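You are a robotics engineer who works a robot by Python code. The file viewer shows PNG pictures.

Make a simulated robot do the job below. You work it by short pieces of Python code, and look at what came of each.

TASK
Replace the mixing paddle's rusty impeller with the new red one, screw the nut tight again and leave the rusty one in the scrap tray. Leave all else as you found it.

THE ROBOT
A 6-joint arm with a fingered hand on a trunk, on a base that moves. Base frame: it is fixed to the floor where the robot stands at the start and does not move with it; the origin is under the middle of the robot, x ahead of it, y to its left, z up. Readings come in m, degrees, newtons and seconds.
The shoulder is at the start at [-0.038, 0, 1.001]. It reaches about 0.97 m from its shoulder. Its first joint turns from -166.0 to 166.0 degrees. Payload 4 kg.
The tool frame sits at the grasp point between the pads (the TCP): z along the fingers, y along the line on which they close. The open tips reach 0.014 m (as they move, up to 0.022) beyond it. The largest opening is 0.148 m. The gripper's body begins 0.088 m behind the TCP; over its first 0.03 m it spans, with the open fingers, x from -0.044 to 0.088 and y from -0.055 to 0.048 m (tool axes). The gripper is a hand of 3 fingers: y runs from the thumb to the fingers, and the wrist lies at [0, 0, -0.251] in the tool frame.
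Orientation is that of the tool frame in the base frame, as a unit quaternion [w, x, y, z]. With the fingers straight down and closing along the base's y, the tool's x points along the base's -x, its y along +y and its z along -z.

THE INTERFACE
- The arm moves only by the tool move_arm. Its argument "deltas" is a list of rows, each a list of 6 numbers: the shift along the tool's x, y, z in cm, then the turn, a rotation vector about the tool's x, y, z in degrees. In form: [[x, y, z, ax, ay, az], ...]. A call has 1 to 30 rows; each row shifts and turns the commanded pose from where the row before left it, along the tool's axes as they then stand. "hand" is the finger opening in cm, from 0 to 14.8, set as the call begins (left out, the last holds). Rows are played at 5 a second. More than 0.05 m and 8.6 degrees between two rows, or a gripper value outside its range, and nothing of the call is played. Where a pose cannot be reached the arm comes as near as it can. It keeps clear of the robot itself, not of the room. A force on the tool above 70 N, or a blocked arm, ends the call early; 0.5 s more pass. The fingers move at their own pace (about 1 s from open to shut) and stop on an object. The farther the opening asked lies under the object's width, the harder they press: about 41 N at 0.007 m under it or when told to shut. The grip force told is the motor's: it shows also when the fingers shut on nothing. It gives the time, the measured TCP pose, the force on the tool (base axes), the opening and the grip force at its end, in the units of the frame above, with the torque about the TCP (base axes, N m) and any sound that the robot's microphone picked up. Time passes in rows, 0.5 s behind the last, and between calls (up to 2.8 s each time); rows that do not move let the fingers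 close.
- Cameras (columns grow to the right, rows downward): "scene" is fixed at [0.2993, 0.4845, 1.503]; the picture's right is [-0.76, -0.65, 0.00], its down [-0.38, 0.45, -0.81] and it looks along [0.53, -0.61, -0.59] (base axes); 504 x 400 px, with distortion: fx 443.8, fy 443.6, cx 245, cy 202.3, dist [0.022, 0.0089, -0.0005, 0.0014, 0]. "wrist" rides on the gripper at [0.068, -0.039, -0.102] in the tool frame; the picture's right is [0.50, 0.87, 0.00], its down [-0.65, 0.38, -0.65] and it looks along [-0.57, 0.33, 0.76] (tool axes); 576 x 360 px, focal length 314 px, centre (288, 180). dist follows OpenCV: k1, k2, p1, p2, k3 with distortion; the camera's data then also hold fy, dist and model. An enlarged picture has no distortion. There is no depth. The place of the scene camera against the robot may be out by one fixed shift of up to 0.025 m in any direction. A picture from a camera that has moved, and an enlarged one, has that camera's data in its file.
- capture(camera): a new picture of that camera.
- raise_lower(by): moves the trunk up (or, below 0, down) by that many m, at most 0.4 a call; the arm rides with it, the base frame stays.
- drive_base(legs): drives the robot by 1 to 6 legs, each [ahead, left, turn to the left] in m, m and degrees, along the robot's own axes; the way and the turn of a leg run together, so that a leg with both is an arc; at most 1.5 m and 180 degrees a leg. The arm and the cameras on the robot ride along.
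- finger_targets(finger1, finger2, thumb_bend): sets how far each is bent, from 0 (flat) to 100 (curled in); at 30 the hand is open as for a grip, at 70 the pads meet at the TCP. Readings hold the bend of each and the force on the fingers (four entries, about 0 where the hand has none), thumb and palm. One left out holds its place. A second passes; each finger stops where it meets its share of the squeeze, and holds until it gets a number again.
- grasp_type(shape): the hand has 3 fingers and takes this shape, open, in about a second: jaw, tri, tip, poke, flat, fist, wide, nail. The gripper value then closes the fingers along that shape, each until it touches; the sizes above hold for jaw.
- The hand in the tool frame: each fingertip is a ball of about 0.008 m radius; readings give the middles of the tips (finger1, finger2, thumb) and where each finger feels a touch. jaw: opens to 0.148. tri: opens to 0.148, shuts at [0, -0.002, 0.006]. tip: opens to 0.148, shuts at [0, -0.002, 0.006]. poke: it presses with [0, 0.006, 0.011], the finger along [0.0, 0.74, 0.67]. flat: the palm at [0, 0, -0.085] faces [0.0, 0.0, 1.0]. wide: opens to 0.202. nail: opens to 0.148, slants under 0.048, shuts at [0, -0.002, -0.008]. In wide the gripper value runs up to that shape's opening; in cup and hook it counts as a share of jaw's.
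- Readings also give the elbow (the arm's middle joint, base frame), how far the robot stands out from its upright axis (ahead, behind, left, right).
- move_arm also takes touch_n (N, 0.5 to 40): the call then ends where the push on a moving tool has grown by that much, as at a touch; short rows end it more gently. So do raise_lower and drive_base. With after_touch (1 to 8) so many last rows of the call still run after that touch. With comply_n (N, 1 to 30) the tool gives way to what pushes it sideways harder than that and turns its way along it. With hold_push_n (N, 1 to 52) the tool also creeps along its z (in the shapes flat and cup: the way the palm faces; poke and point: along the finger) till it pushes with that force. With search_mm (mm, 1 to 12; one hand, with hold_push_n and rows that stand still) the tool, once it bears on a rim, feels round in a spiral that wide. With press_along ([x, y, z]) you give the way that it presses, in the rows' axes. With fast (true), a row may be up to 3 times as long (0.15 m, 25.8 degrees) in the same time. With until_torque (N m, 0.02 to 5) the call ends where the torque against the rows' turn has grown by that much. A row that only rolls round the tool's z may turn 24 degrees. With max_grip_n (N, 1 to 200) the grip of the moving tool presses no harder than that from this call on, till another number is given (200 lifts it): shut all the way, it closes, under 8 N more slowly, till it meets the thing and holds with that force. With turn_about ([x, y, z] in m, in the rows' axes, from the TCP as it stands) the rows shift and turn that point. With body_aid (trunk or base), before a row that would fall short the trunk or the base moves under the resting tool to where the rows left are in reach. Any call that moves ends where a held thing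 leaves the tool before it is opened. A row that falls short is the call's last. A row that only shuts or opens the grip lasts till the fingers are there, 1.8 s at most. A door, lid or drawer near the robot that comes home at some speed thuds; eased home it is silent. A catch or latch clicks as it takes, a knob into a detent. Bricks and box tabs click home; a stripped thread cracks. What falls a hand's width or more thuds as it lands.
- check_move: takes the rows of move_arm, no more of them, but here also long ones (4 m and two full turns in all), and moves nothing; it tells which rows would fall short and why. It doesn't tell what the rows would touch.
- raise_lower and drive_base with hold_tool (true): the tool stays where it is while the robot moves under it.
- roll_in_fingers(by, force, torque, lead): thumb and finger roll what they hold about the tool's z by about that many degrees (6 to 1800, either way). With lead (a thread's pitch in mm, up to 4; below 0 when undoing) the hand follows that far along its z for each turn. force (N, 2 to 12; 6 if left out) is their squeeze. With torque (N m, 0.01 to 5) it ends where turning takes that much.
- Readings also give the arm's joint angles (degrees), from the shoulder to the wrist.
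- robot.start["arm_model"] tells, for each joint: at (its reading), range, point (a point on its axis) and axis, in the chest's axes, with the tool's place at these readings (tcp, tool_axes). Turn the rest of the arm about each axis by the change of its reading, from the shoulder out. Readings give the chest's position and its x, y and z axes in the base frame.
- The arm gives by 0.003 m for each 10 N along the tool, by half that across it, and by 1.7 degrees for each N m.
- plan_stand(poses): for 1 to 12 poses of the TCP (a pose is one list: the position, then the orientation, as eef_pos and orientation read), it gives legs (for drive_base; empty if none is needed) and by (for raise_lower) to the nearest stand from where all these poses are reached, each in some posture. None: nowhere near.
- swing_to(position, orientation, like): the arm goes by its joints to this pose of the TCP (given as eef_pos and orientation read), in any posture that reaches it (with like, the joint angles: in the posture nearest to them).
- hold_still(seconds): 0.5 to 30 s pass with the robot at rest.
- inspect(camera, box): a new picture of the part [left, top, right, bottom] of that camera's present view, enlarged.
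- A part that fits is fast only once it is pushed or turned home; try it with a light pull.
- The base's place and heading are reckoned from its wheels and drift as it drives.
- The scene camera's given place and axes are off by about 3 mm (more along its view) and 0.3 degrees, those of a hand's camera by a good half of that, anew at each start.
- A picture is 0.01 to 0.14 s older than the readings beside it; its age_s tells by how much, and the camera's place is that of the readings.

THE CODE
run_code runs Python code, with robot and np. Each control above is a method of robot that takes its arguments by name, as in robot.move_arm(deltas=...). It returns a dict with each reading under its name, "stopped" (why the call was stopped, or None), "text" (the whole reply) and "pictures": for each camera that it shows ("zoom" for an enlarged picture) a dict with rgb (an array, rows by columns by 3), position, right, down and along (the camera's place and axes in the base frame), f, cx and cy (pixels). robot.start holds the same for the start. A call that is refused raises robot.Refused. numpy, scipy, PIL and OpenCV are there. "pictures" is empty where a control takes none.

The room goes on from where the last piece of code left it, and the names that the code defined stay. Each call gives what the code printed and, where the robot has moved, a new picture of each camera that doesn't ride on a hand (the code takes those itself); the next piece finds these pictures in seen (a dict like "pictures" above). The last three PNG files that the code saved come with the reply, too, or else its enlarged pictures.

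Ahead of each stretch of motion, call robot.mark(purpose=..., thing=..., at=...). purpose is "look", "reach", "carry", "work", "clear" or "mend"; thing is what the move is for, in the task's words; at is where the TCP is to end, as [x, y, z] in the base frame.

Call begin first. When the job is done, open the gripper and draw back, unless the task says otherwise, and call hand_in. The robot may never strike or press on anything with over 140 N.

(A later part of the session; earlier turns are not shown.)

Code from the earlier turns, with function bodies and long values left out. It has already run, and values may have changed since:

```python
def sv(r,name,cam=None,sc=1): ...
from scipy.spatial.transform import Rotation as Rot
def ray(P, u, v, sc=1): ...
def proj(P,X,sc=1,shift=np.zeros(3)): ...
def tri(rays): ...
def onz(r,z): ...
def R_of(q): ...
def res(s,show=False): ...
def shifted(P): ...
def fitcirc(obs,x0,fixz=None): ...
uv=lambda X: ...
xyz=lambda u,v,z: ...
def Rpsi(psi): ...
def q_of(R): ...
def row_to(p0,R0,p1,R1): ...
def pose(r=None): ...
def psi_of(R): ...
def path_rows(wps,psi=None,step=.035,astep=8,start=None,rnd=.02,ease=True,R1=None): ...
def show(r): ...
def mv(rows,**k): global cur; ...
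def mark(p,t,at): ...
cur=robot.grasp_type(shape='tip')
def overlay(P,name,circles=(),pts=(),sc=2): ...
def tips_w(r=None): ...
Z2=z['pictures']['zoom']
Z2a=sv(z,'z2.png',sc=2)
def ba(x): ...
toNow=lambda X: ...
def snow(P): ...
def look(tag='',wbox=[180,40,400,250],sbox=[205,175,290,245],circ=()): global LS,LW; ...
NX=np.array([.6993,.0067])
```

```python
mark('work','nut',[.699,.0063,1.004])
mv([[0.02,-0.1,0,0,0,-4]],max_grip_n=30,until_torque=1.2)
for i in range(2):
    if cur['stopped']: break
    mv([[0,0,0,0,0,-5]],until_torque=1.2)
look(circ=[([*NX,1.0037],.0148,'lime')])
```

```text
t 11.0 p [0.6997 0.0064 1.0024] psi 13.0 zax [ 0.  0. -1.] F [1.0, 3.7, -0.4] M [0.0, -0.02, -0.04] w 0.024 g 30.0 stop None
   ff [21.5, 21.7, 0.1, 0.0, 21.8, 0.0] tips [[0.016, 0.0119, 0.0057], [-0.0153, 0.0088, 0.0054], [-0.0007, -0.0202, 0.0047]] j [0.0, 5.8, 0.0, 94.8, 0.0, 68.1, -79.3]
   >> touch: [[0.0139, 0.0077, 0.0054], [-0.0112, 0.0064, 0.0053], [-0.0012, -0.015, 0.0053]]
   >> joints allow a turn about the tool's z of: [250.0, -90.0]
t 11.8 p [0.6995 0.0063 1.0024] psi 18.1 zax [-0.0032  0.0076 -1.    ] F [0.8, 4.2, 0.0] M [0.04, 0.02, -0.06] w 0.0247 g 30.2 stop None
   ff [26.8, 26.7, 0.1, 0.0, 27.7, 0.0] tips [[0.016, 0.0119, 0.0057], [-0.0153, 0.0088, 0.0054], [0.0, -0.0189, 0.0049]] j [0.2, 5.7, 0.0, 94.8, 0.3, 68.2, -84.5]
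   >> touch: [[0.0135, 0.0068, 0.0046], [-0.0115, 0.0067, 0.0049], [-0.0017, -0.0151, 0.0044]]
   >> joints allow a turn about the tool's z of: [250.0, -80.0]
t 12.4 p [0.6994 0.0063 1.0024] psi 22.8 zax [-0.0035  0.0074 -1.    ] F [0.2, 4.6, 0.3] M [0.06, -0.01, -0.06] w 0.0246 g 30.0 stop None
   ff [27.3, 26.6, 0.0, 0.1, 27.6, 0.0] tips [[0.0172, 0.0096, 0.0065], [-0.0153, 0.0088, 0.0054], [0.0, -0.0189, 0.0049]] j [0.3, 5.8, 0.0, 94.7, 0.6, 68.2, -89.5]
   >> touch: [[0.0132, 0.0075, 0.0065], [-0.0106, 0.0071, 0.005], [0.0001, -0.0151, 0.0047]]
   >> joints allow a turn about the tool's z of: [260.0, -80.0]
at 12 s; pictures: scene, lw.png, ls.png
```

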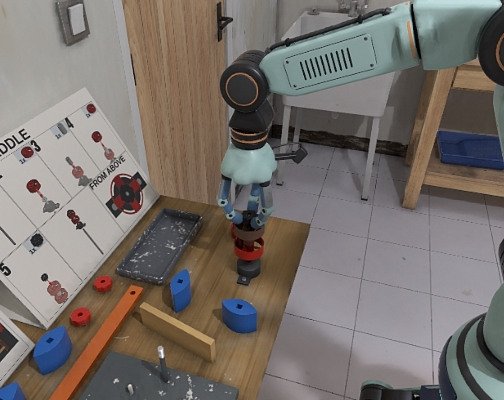

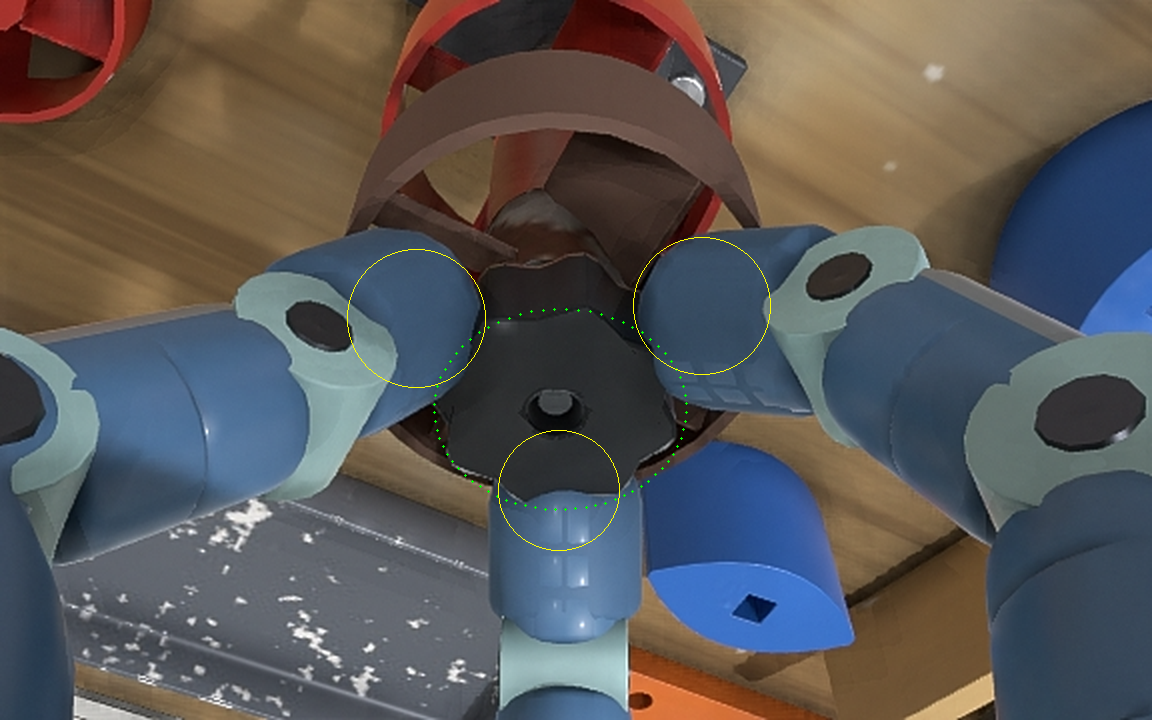

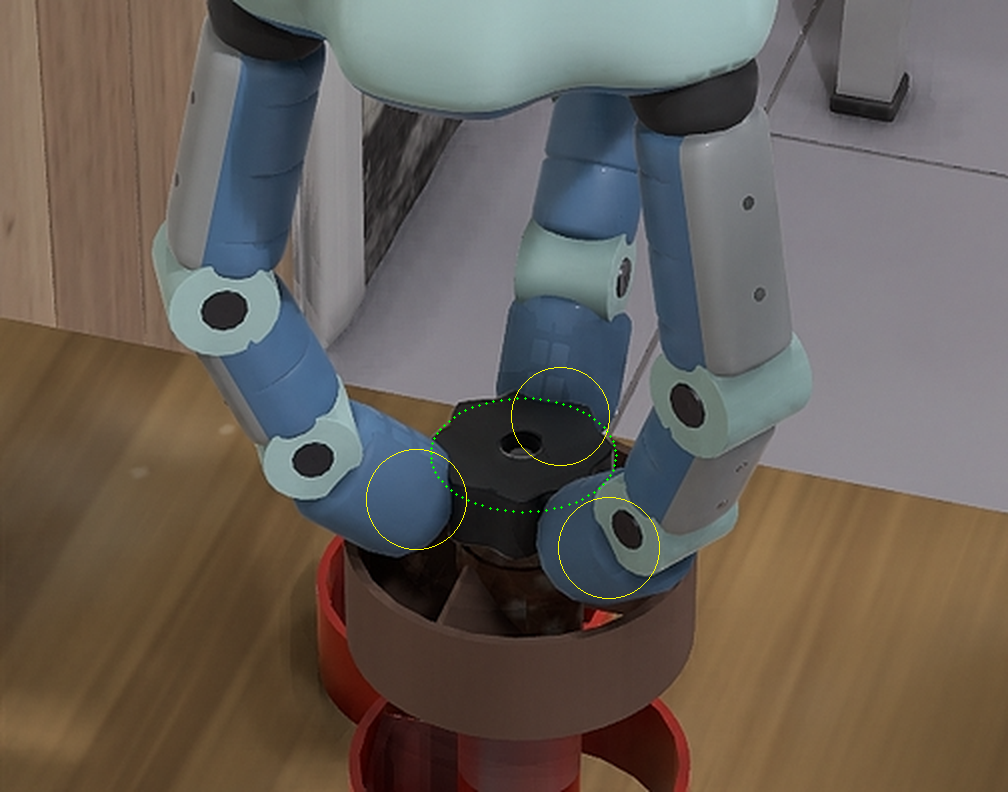

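```python
LS_a=LS
mark('work','nut',[.6994,.0065,1.012])
cur=robot.roll_in_fingers(by=-360,lead=-1.5,force=8); show(cur)
look(circ=[([*NX,1.0037],.0148,'lime')])
```

```text
t 44.4 p [0.7006 0.0056 1.0045] psi 22.7 zax [-0.0067  0.0027 -1.    ] F [-0.9, 0.0, 0.5] M [-0.02, 0.0, -0.03] w 0.0336 g 0.0 stop None
   ff [0.0, 0.0, 0.0, 0.1, 0.0, 0.1] tips [[0.0214, 0.0132, 0.0065], [-0.0222, 0.0122, 0.0055], [-0.0002, -0.0247, 0.0066]] j [0.2, 5.8, 0.0, 94.4, 0.2, 68.9, -89.1]
   >> mean force: [0.02, 0.01, 0.2]
   >> fingers rolled: -360.0
   >> strokes: 3
at 44 s; pictures: scene, lw.png, ls.png
```

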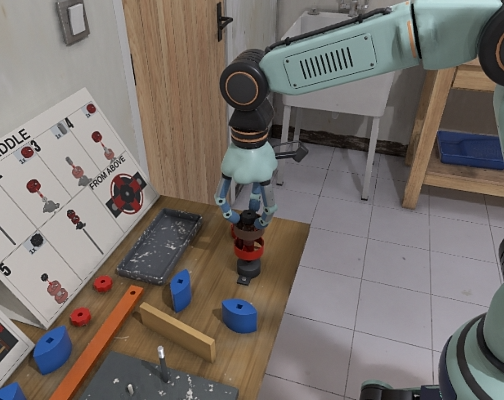

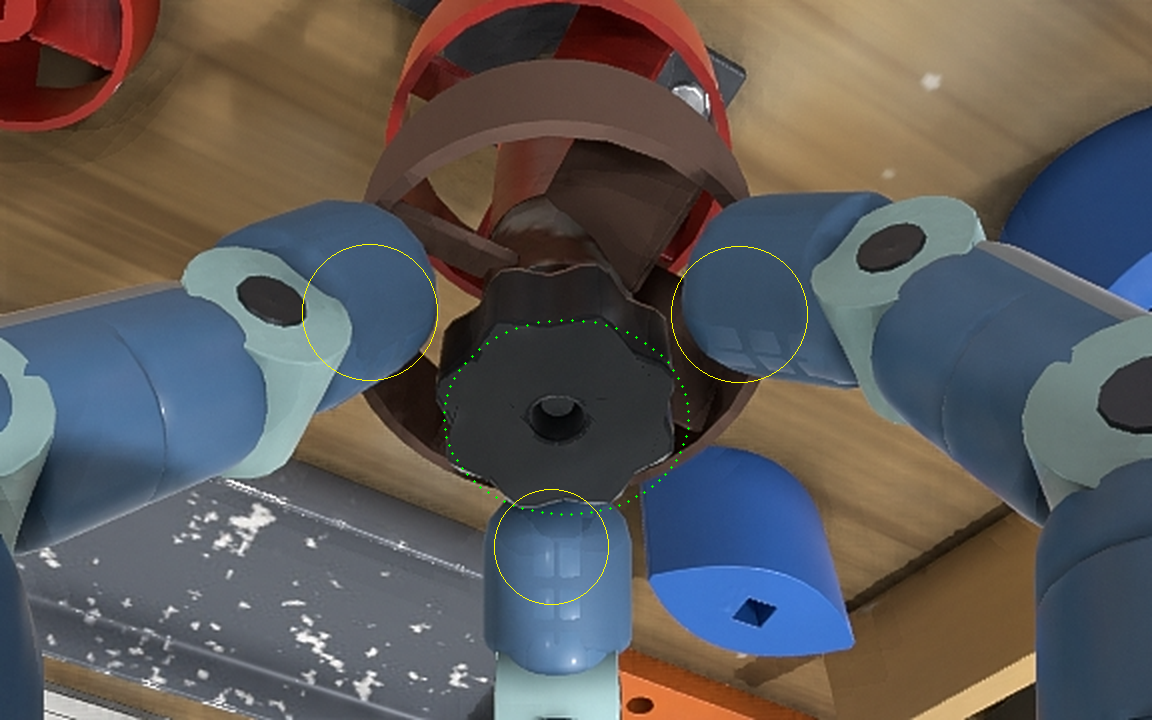

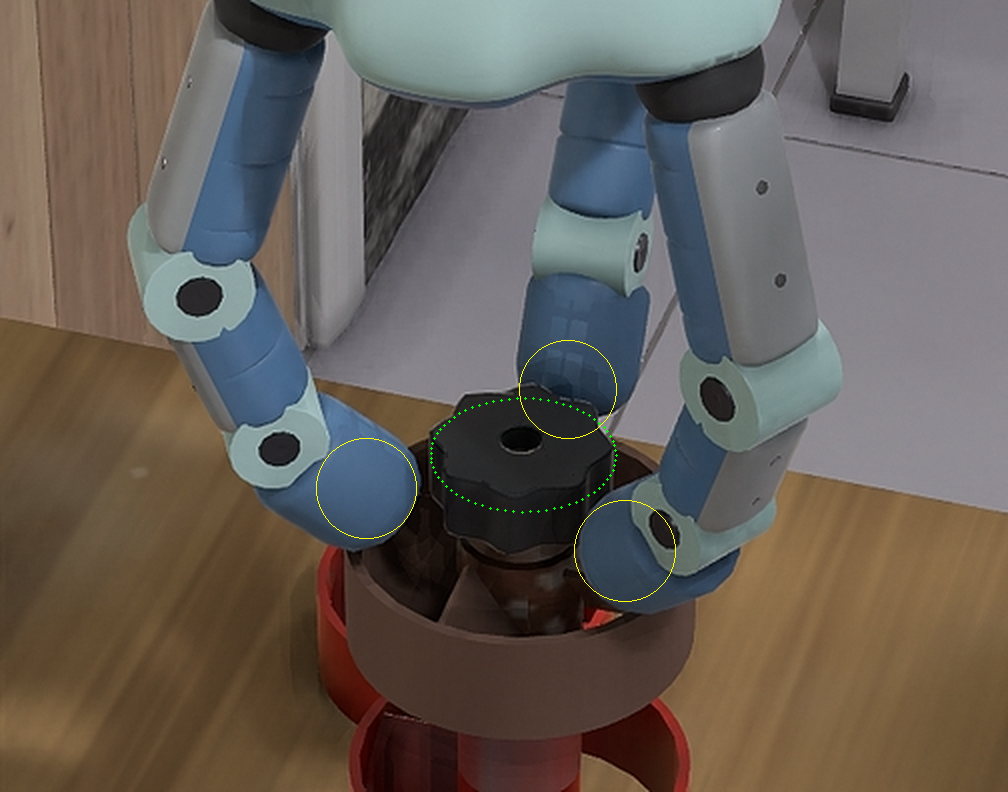

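```python
def brief(r):
    p,R=pose(r); t=r['text']
    print('t %.0f'%r['time_s'],p,'psi %.0f'%psi_of(R),'j7',r['joint angles'][-1],'F',r.get('mean force',r['ft_force']),'M',r['moment'],'w',r['width'],'g',r['grasp_force'],r['bend'],r['stopped'],[l for l in t.split('\n') if 'sound' in l or 'heard' in l])
def mvb(rows,**k):
    global cur
    cur=robot.move_arm(deltas=rows,**k); brief(cur); return cur
Z6=[0.]*6
def rolls(ang,dz=0.,dxy=(0,0),per=23.9):
    # ang about tool z (deg), dz up in mm, dxy base-frame shift in mm spread over the rows
    n=int(np.ceil(abs(ang)/per)); R=pose()[1]; rows=[]
    for i in range(n):
        d=R.T@np.array([dxy[0],dxy[1],dz])/10/n
        if dxy[0]==0 and dxy[1]==0: d=np.array([0,0,-dz/10/n])
        rows.append([float(d[0]),float(d[1]),float(d[2]),0,0,ang/n]); R=R@Rot.from_euler('z',ang/n,degrees=True).as_matrix()
    return rows
j7=cur['joint angles'][-1]
mvb(rolls(160-j7),hand=3.7); print(cur['fingertips'])
mvb([Z6],hand=0,max_grip_n=12); print(cur['fingertips'],cur['finger forces'])
mvb(rolls(-180,dz=.5)+[Z6]*2,fast=True); print(cur['fingertips'],cur['finger forces'])
```

```text
t 47 [0.7007 0.0055 1.0047] psi 133 j7 160.2 F [0.3, 1.1, 0.3] M [0.0, 0.01, 0.02] w 0.0352 g 0.1 [60.0, 60.0, 60.0] None []
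[[0.0229, 0.0131, 0.006], [-0.0228, 0.0137, 0.006], [-0.0001, -0.0258, 0.0063]]
t 48 [0.7005 0.0055 1.004 ] psi 134 j7 159.9 F [0.18, 0.37, 0.38] M [-0.01, -0.02, -0.03] w 0.0232 g 8.5 [64.0, 64.0, 63.0] None []
[[0.0171, 0.0086, 0.0059], [-0.018, 0.0092, 0.0061], [-0.0005, -0.0207, 0.0063]] [7.4, 7.3, 0.0, 0.0, 8.8, 0.1]
t 50 [0.7011 0.0058 1.0044] psi -46 j7 -20.7 F [3.46, 0.63, -0.15] M [0.04, -0.06, -0.05] w 0.0237 g 11.9 [64.0, 64.0, 63.0] None []
[[0.0169, 0.0104, 0.0057], [-0.0176, 0.0094, 0.0051], [-0.0003, -0.0189, 0.0046]] [11.5, 12.0, 0.1, 0.1, 8.9, 0.0]
at 51 s; pictures: scene
```

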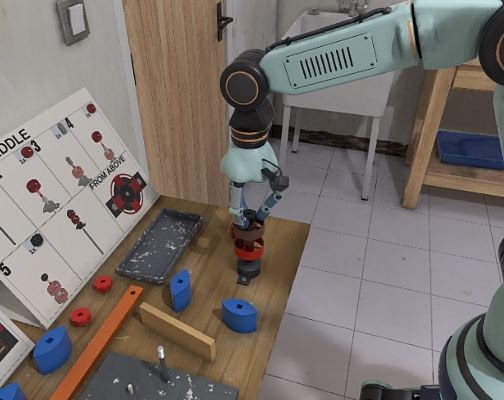

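```python
WV=[]
def wv(name=None,box=[240,115,336,175]):
    P=robot.inspect(camera='wrist',box=box)['pictures']['zoom']; WV.append((P,cur))
    if name: overlay(P,name)
    return P
wv('z1.png')
mvb(rolls(-142,dz=1.9,dxy=(.4,.1))+[Z6]*2,fast=True); print(cur['fingertips'],cur['finger forces'])
wv('z2.png')
SB=[228,195,272,230]
def sview(name='ls.png',box=SB,circ=()):
    P=snow(robot.inspect(camera='scene',box=box)['pictures']['zoom']); overlay(P,name,circles=circ); return P
LS=sview(box=[205,175,290,245])
```

```text
t 52 [0.6996 0.007  1.006 ] psi 96 j7 -162.1 F [-1.06, 0.17, -2.81] M [0.01, 0.04, -0.06] w 0.0237 g 11.9 [64.0, 64.0, 63.0] None []
[[0.0171, 0.009, 0.0059], [-0.0176, 0.0094, 0.0051], [-0.0003, -0.0189, 0.0046]] [12.3, 10.0, 0.0, 0.0, 10.3, 0.0]
at 52 s; pictures: scene, z1.png, z2.png, ls.png
```

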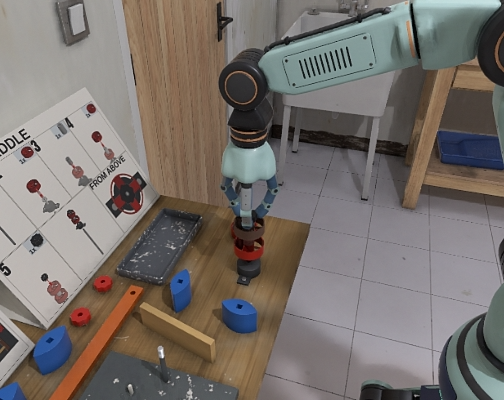

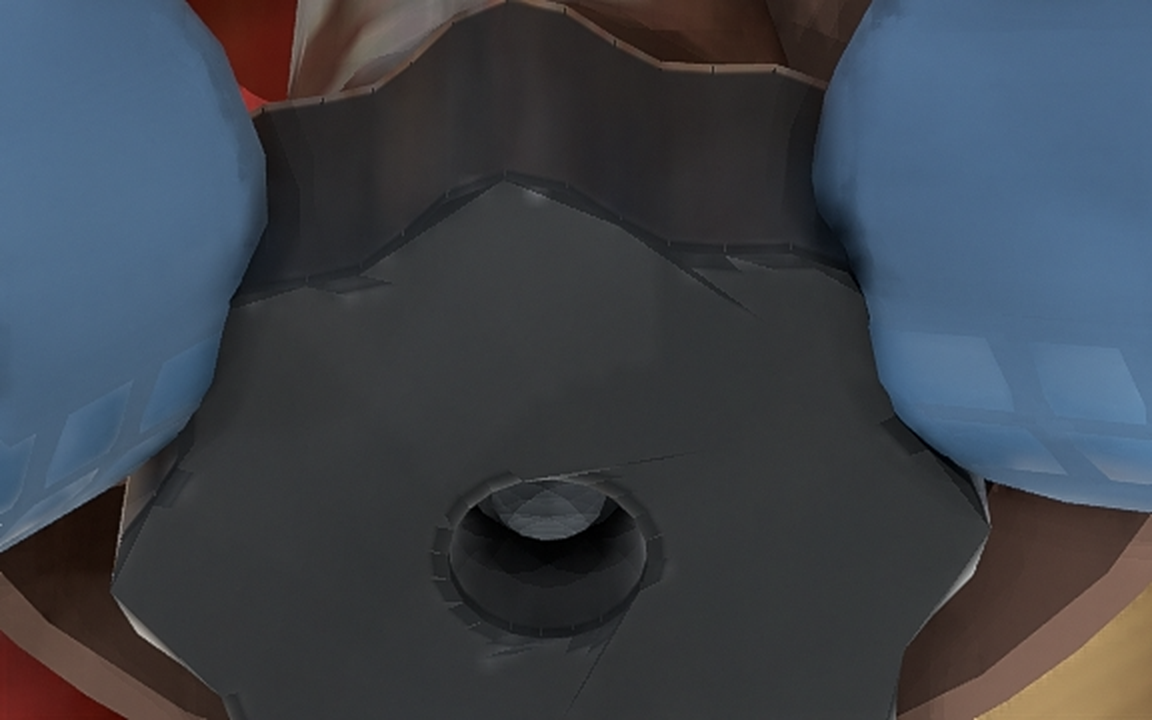

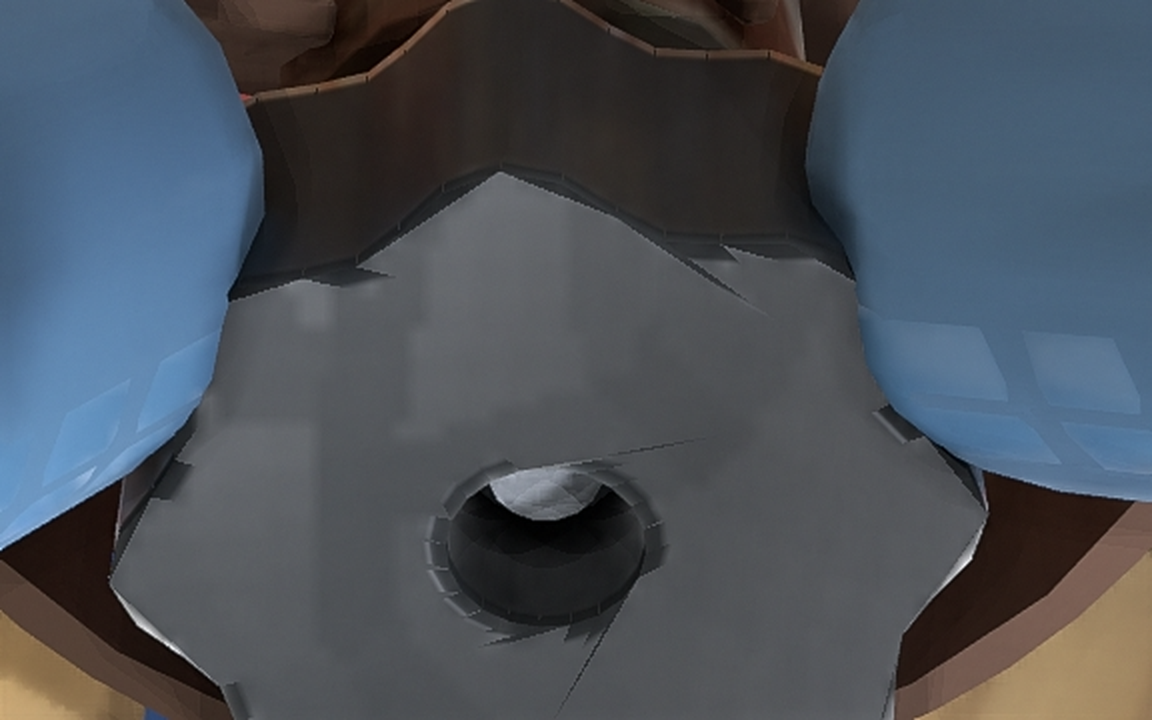

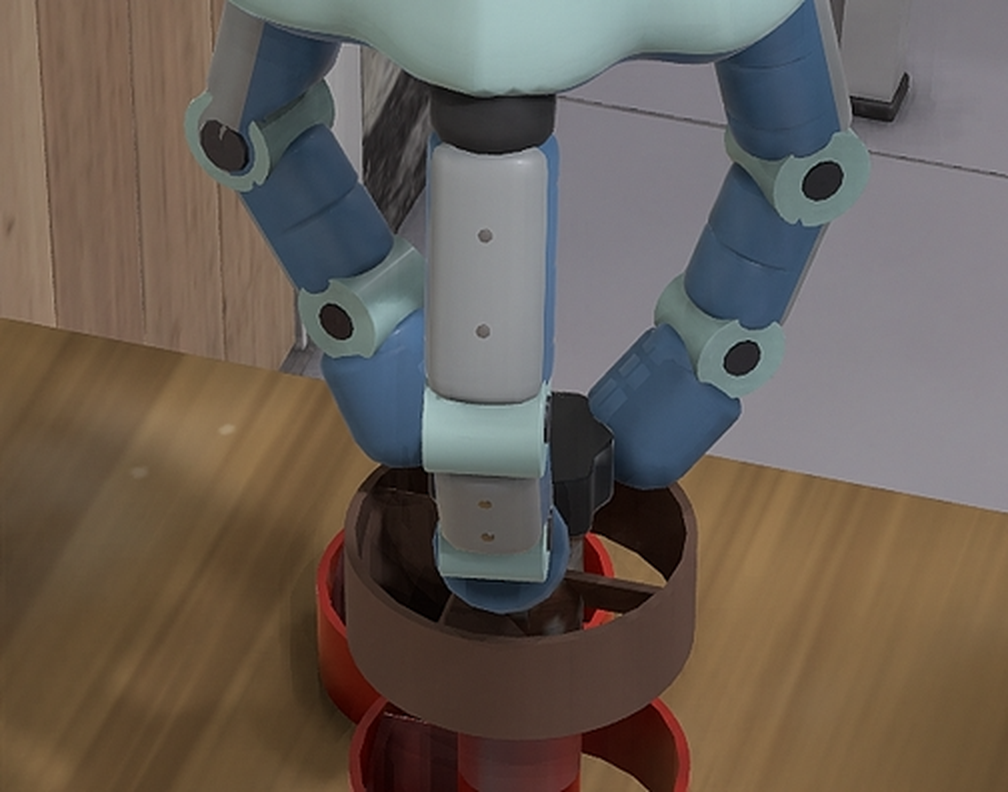

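```python
turned=696.
def undo_stroke():
    global turned
    mvb([[0,0,.15,0,0,0]]+rolls(315),hand=3.7)
    r=mvb([Z6]+rolls(-315,dz=.875+1.5)+[Z6]*2,hand=0,max_grip_n=12,fast=True)
    turned+=315
    return r
for i in range(4):
    r=undo_stroke()
    if r['stopped'] or r['mean force'][2]>-1.2: print('free?'); break
print(turned/360)
wv('z2.png'); LS=sview(box=[205,175,290,245])
```

```text
t 56 [0.6985 0.0045 1.0066] psi 140 j7 153.3 F [-0.3, 0.0, 0.6] M [0.0, -0.02, 0.02] w 0.0372 g 0.0 [60.0, 60.0, 60.0] None []
t 60 [0.6983 0.0069 1.0071] psi 96 j7 -162.0 F [-2.53, 1.0, -2.59] M [0.0, -0.03, -0.02] w 0.0257 g 12.0 [65.0, 64.0, 63.0] None []
t 63 [0.6988 0.0072 1.0074] psi 141 j7 152.9 F [-0.6, -0.5, 0.0] M [0.03, 0.01, 0.02] w 0.0376 g 0.2 [60.0, 60.0, 59.0] None []
t 68 [0.6986 0.0063 1.0081] psi 96 j7 -161.8 F [-1.39, -0.22, -3.16] M [0.0, -0.04, -0.03] w 0.0247 g 11.9 [64.0, 64.0, 63.0] None []
t 71 [0.6991 0.0066 1.0086] psi 141 j7 152.9 F [0.2, 0.1, -0.2] M [-0.04, 0.02, 0.0] w 0.0367 g 0.1 [60.0, 60.0, 60.0] None []
t 75 [0.6999 0.0054 1.0118] psi 96 j7 -161.8 F [0.52, 0.25, 0.04] M [-0.03, 0.02, -0.02] w 0.023 g 8.0 [64.0, 64.0, 64.0] None []
free?
4.558333333333334
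at 75 s; pictures: scene, z2.png, ls.png
```

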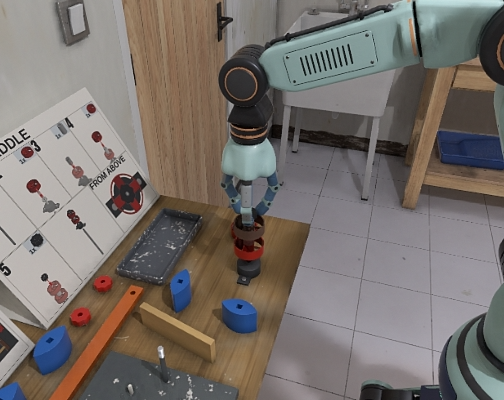

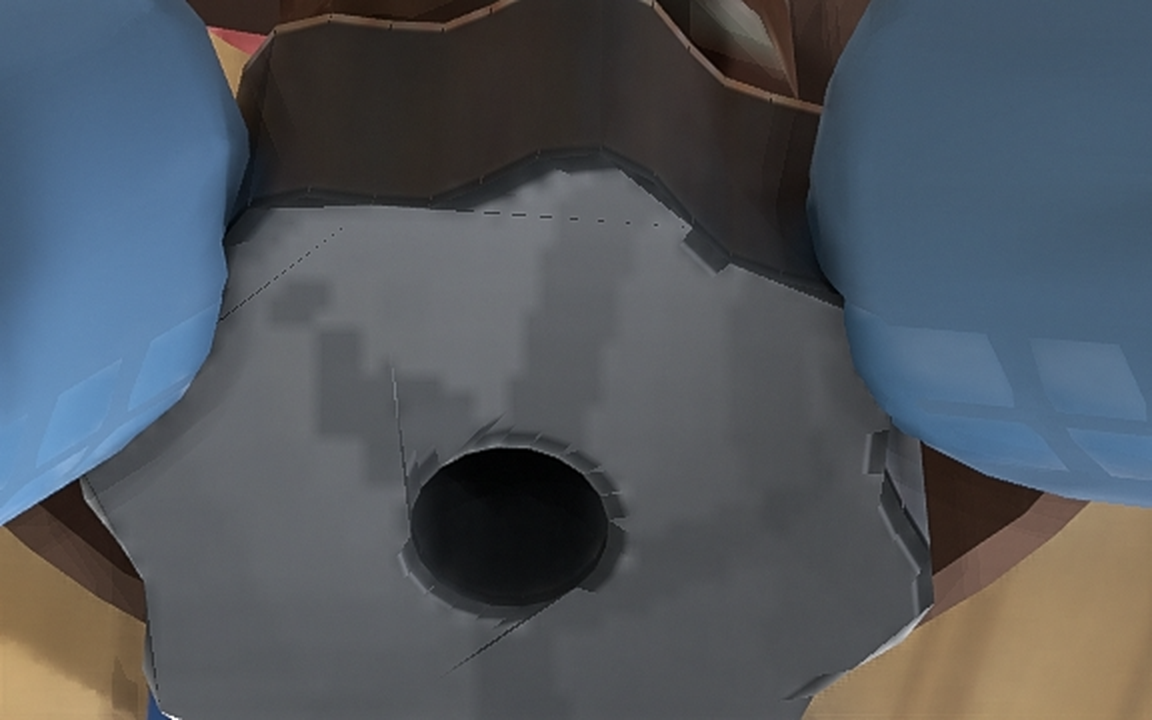

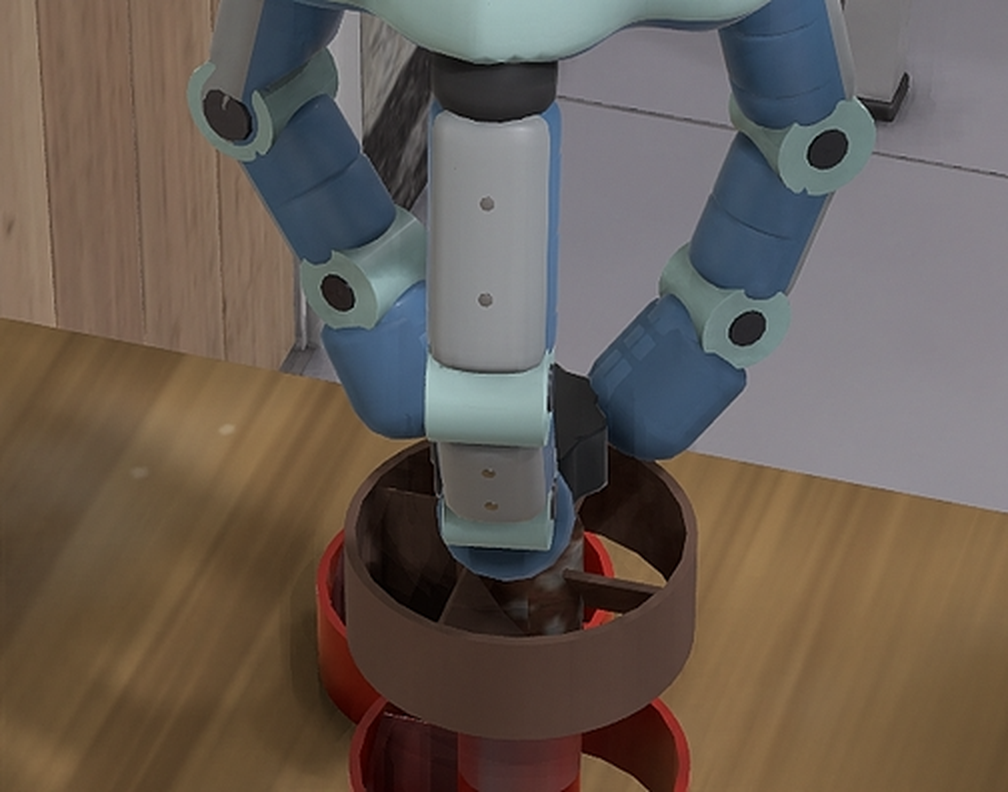

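```python
NP=xyz(-.043,-.105,0)[:2]; print(NP)
mark('carry','nut',[*NP,.877])
mv([[0,0,-.4,0,0,0]]*6,touch_n=5)
wv('z2.png',box=[200,80,376,190]); LS=sview(box=[215,185,285,240])
```

```text
[ 0.7016 -0.1088]
t 76.8 p [0.6995 0.0051 1.0363] psi 95.4 zax [-0.0069 -0.0046 -1.    ] F [0.2, 0.3, -0.1] M [-0.02, 0.04, -0.03] w 0.0231 g 8.3 stop None
   ff [8.2, 7.1, 0.0, 0.0, 10.2, 0.1] tips [[0.0168, 0.0088, 0.0062], [-0.017, 0.0092, 0.0062], [-0.0004, -0.0198, 0.0064]] j [0.1, 4.8, 0.0, 90.6, 0.0, 73.7, -161.6]
   >> touch: [[0.0131, 0.0056, 0.0061], [-0.0129, 0.0066, 0.0065], [-0.0007, -0.0147, 0.0059]]
   >> joints allow a turn about the tool's z of: [330.0, -10.0]
at 77 s; pictures: scene, z2.png, ls.png
```

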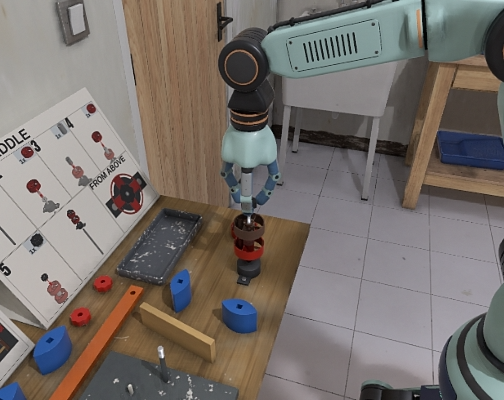

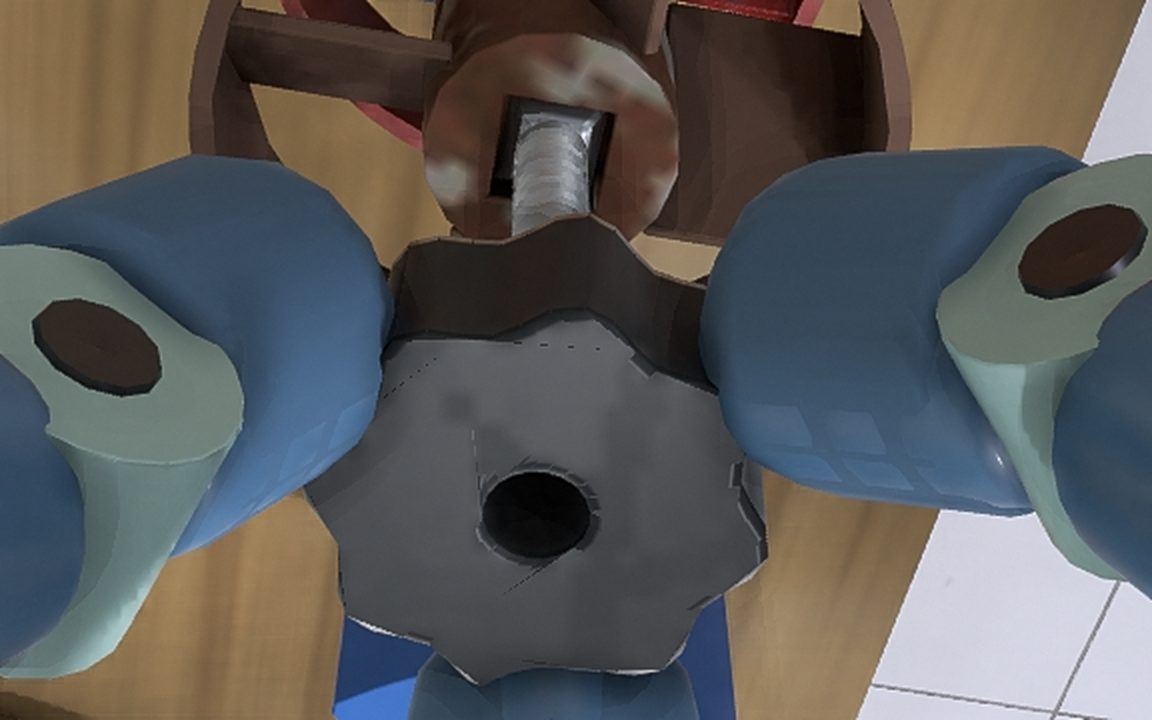

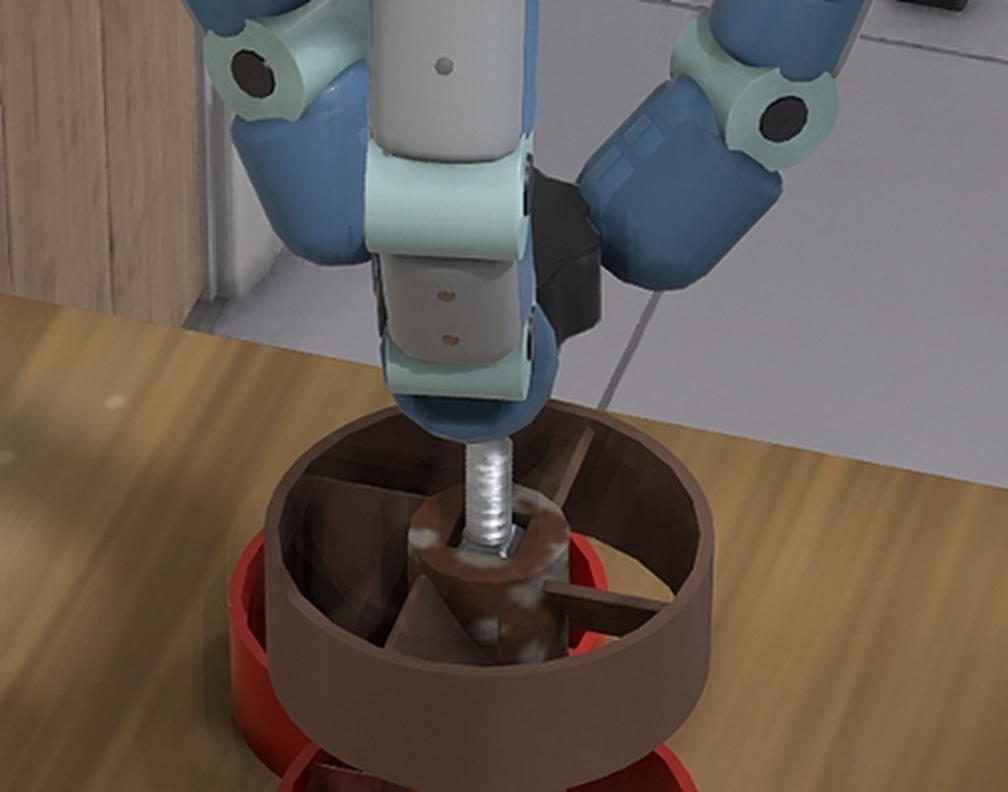

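```python
NUT_REF=WV[-2]; STUD_VIEW=WV[-1]
mv(path_rows([[*NP,1.04],[*NP,.894]],psi=24,rnd=.045,step=.03))
mv([[0,0,.2,0,0,0]]*9,touch_n=2)
wv('z2.png',box=[160,40,416,200]); LS=sview(box=[235,205,315,275])
```

```text
t 79.7 p [ 0.7008 -0.1073  0.893 ] psi 24.0 zax [-0.0071  0.0046 -1.    ] F [-0.7, 0.5, -0.2] M [0.02, 0.07, -0.04] w 0.024 g 8.4 stop None
   ff [7.7, 6.6, 0.0, 0.0, 10.6, 0.0] tips [[0.0166, 0.0098, 0.0061], [-0.0169, 0.0093, 0.0049], [-0.0004, -0.0198, 0.0064]] j [15.0, 8.9, 0.0, 110.8, 4.3, 49.6, -107.5]
   >> touch: [[0.0126, 0.0058, 0.0058], [-0.0125, 0.0052, 0.0053], [-0.0001, -0.0147, 0.0053]]
   >> joints allow a turn about the tool's z of: [280.0, -60.0]
t 81.9 p [ 0.702  -0.1083  0.8797] psi 23.9 zax [-0.0032  0.0055 -1.    ] F [-0.5, -0.3, 0.3] M [0.0, 0.01, 0.0] w 0.0247 g 9.0 stop stopped in row 9: the force on the tool changed by as much as was asked; the commanded pose now lies on the row's line, as far along as the tool got
   ff [9.1, 7.4, 0.0, 0.0, 11.5, 0.1] tips [[0.0166, 0.0098, 0.0061], [-0.0169, 0.0093, 0.0049], [-0.0004, -0.0198, 0.0064]] j [14.8, 10.1, 0.0, 111.5, 4.3, 47.7, -107.6]
   >> touch: [[0.0136, 0.0057, 0.0054], [-0.0134, 0.0061, 0.0052], [-0.0003, -0.0143, 0.0063]]
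   >> joints allow a turn about the tool's z of: [280.0, -60.0]
   >> stopped in row 9: the force on the tool changed by as much as was asked; the commanded pose now lies on the row's line, as far along as the tool got
at 82 s; pictures: scene, z2.png, ls.png
```

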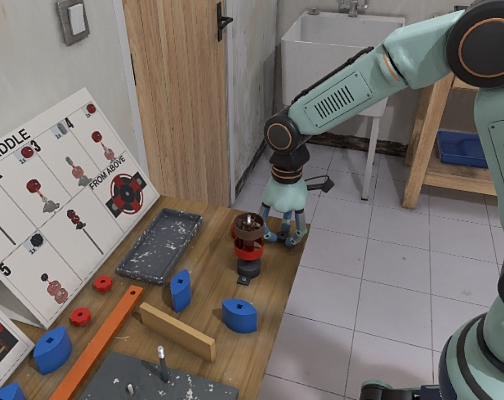

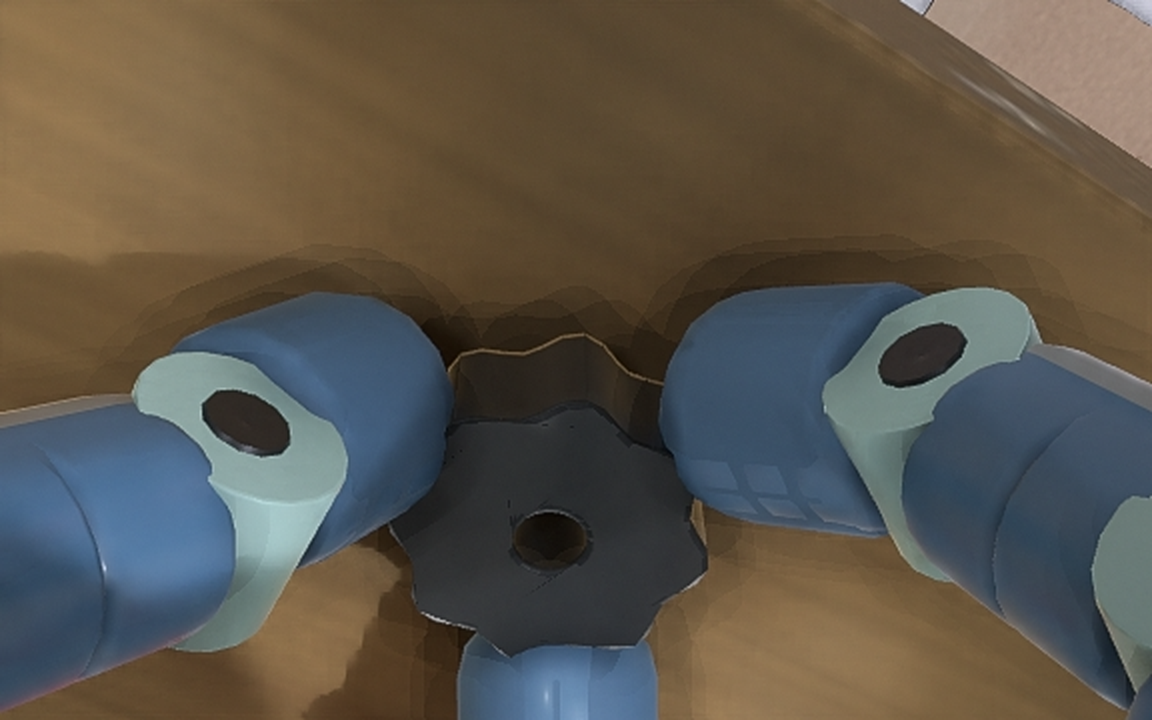

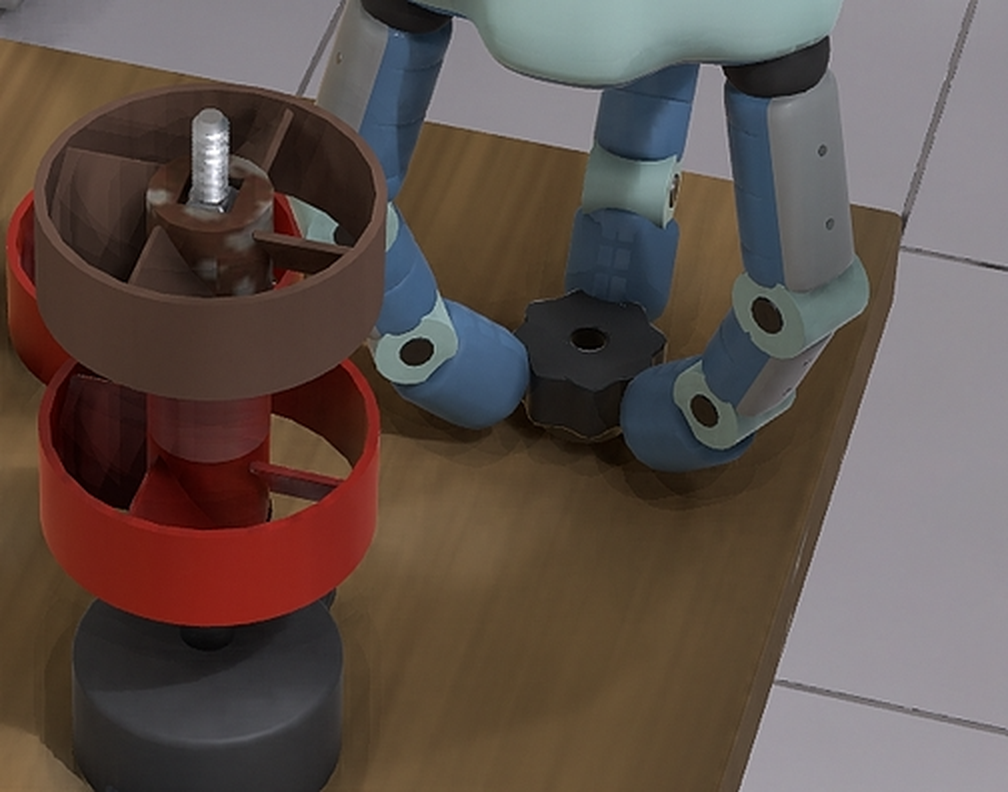

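```python
NUT_SET=cur; NUT_SET_VIEW=WV[-1][0]
p,_=pose()
mark('clear','nut',[p[0],p[1],.91])
mvb([Z6,[0,0,-.8,0,0,0],[0,0,-2.2,0,0,0]],hand=3.7)
AX=np.array([.6996,.0061])
mark('reach','rusty impeller',[*AX,.983])
p,_=pose()
mv(path_rows([[p[0],p[1],1.04],[*AX,1.04],[*AX,1.018]],psi=24,rnd=.035,step=.03),hand=7.6)
wv('z1.png',box=[200,50,376,160]); wv('z2.png',box=[240,80,336,140]); LS=sview(box=[215,185,325,265])
```

```text
t 84 [ 0.7013 -0.1066  0.9091] psi 24 j7 -107.4 F [0.0, -0.3, -0.8] M [-0.02, 0.0, 0.0] w 0.0378 g 0.1 [60.0, 60.0, 60.0] None []
t 86.3 p [0.6991 0.0045 1.0188] psi 24.0 zax [-0.0024  0.0015 -1.    ] F [-0.2, 0.3, 0.1] M [0.01, 0.01, 0.0] w 0.0754 g 0.1 stop None
   ff [0.1, 0.0, 0.1, 0.1, 0.0, 0.1] tips [[0.0395, 0.0231, 0.0054], [-0.0393, 0.0226, 0.0058], [0.0001, -0.0459, 0.0061]] j [0.3, 5.2, 0.0, 93.1, 0.2, 70.5, -90.5]
   >> joints allow a turn about the tool's z of: [260.0, -80.0]
at 86 s; pictures: scene, z1.png, z2.png, ls.png
```

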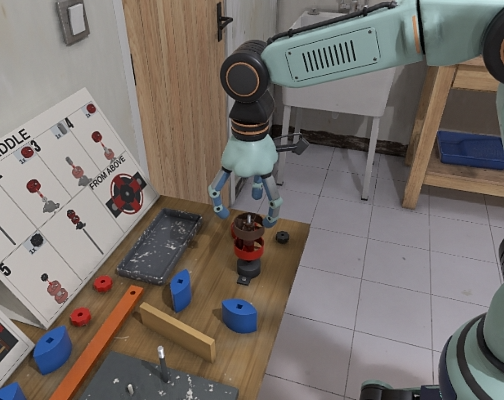

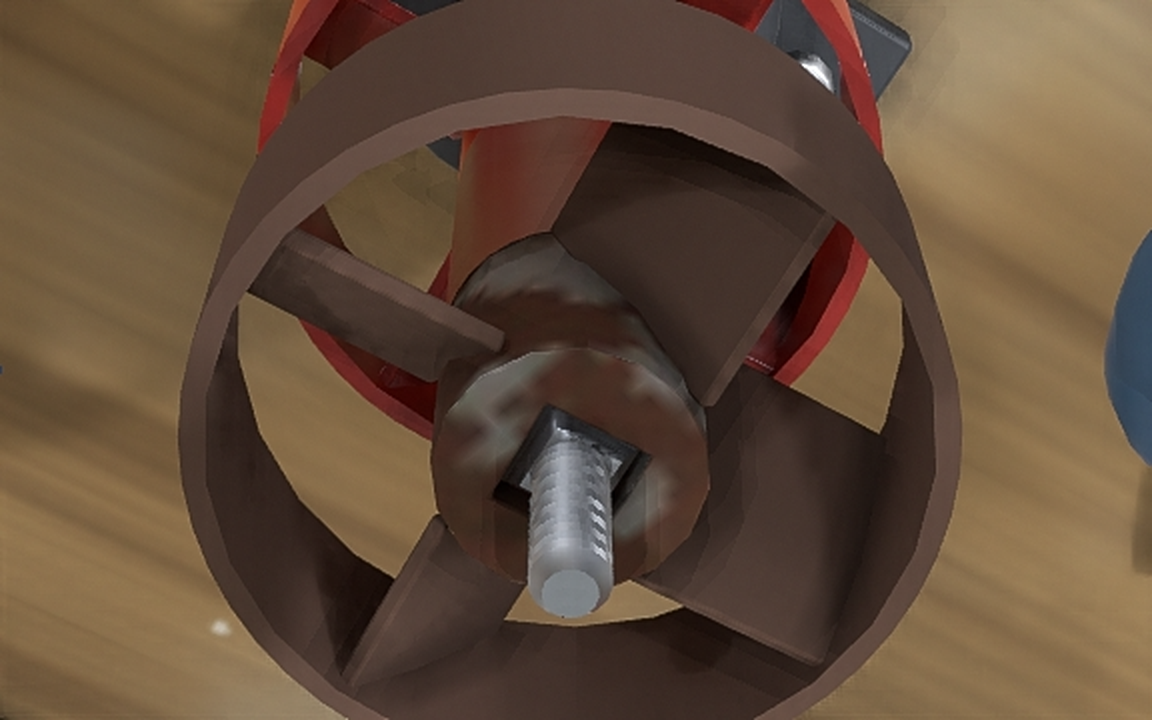

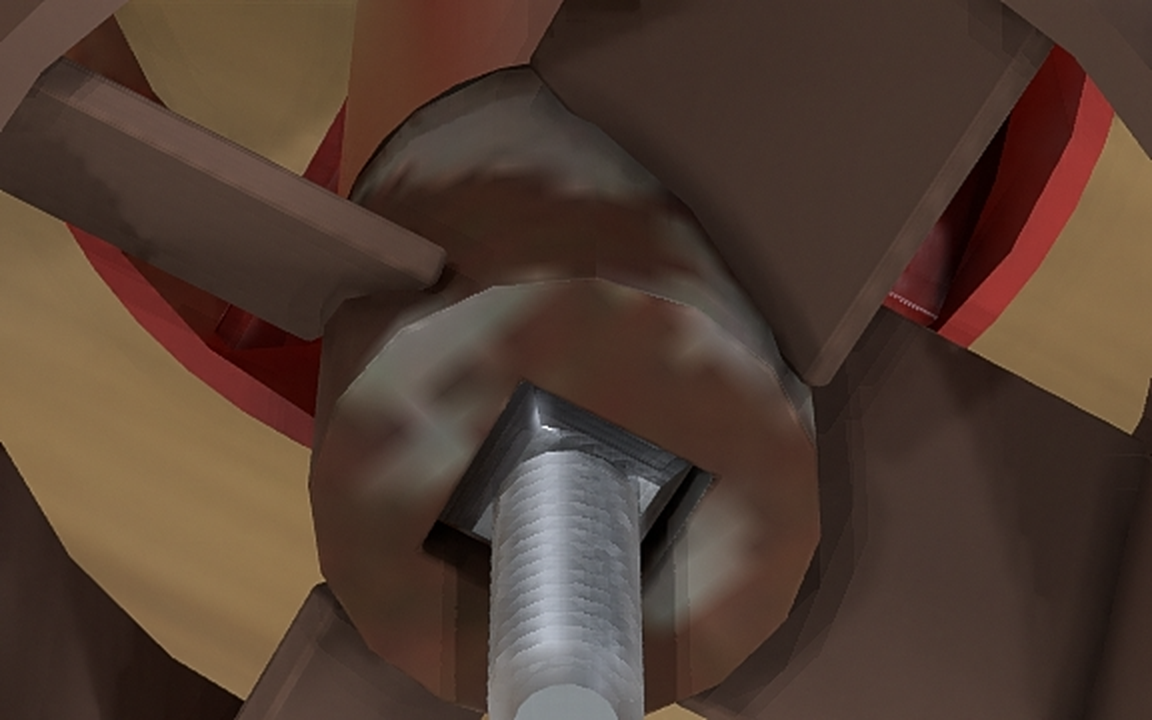

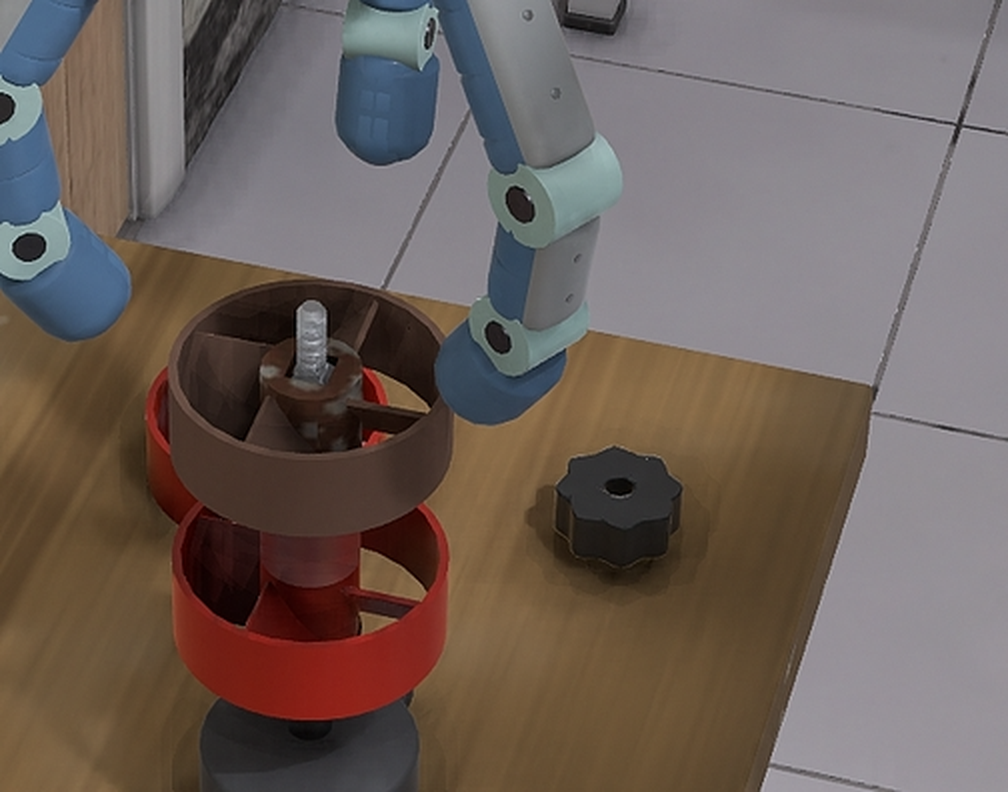

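```python
Pa,Pb=WV[-2][0],WV[-1][0]; RV=(Pa,Pb,cur)
def ang(a,b): d=b-a; return np.degrees(np.arctan2(d[1],d[0])),np.linalg.norm(d)
for zz in [.984,.986]:
    c=[onz(ray(Pb,*p,2),zz) for p in [(422,548),(524,379),(717,476)]]
    print(zz,ang(c[0],c[1]),ang(c[1],c[2]),(c[0]+c[2])/2)
    print(fitcirc([(Pa,*p) for p in [(179,435),(962,445),(570,88),(300,195),(850,200),(265,655),(900,635)]],[.7,0,zz,.03],zz))
    print(fitcirc([(Pb,*p) for p in [(309,485),(821,520),(580,279),(375,350),(745,340),(365,660),(775,648)]],[.7,0,zz,.01],zz))
for zz in [.999,1.001]: print(onz(ray(Pa,571,592,2),zz))
print('stud',tri([ray(Pa,571,592,2),ray(LS,311,305,2)]),'nut',onz(ray(LS,619,486,2),.88))
mv(path_rows([[*AX,.9825]],psi=24,step=.012),touch_n=5)
if not cur['stopped']:
    mv([Z6]*3,hand=0,max_grip_n=15)
wv('z1.png',box=[170,90,406,240]); wv('z2.png',box=[240,135,336,195]); LS=sview(box=[205,190,290,260])
```

```text
0.984 (np.float64(-154.90159031306592), np.float64(0.008942825036140061)) (np.float64(114.63119998464151), np.float64(0.009057179224172537)) [0.7009 0.0067 0.984 ]
(array([0.7013, 0.0072, 0.984 , 0.0297]), np.float64(0.00042467434929895076))
(array([0.7012, 0.0068, 0.984 , 0.0108]), np.float64(0.00020337031165795078))
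0.986 (np.float64(-154.90159031306555), np.float64(0.008811794632679998)) (np.float64(114.63119998464221), np.float64(0.008924473301474091)) [0.7002 0.0057 0.986 ]
(array([0.7006, 0.0062, 0.986 , 0.0292]), np.float64(0.0004184528771623529))
(array([0.7005, 0.0059, 0.986 , 0.0107]), np.float64(0.00020039056264405282))
[0.7013 0.007  0.999 ]
[0.7005 0.006  1.001 ]
stud (array([0.7005, 0.0056, 1.0022]), [np.float64(0.000503134321517415), np.float64(0.000503134321517555)]) nut [ 0.7053 -0.1095  0.88  ]
t 88.1 p [0.6994 0.0065 0.982 ] psi 24.3 zax [ 0.0028 -0.0035 -1.    ] F [0.5, 1.3, -0.6] M [0.03, 0.03, 0.03] w 0.0754 g 0.0 stop None
   ff [0.1, 0.0, 0.0, 0.1, 0.0, 0.0] tips [[0.0395, 0.0231, 0.0054], [-0.0393, 0.0226, 0.0058], [0.0001, -0.0459, 0.0061]] j [-0.2, 6.7, 0.0, 97.0, -0.2, 65.0, -90.2]
   >> joints allow a turn about the tool's z of: [260.0, -80.0]
t 89.7 p [0.6992 0.0063 0.982 ] psi 24.3 zax [ 0.0028 -0.0035 -1.    ] F [-0.6, -0.2, -0.9] M [-0.03, 0.01, -0.01] w 0.0541 g 14.8 stop None
   ff [13.2, 12.5, 0.0, 0.0, 13.1, 0.0] tips [[0.0286, 0.0171, 0.006], [-0.029, 0.0171, 0.005], [-0.0004, -0.0336, 0.0061]] j [-0.1, 6.7, 0.0, 97.0, -0.2, 65.0, -90.2]
   >> mean force: [-0.01, -0.02, 0.0]
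   >> touch: [[0.0258, 0.0139, 0.0061], [-0.0247, 0.0152, 0.0043], [-0.0009, -0.029, 0.0043]]
   >> joints allow a turn about the tool's z of: [260.0, -80.0]
at 90 s; pictures: scene, z1.png, z2.png, ls.png
```

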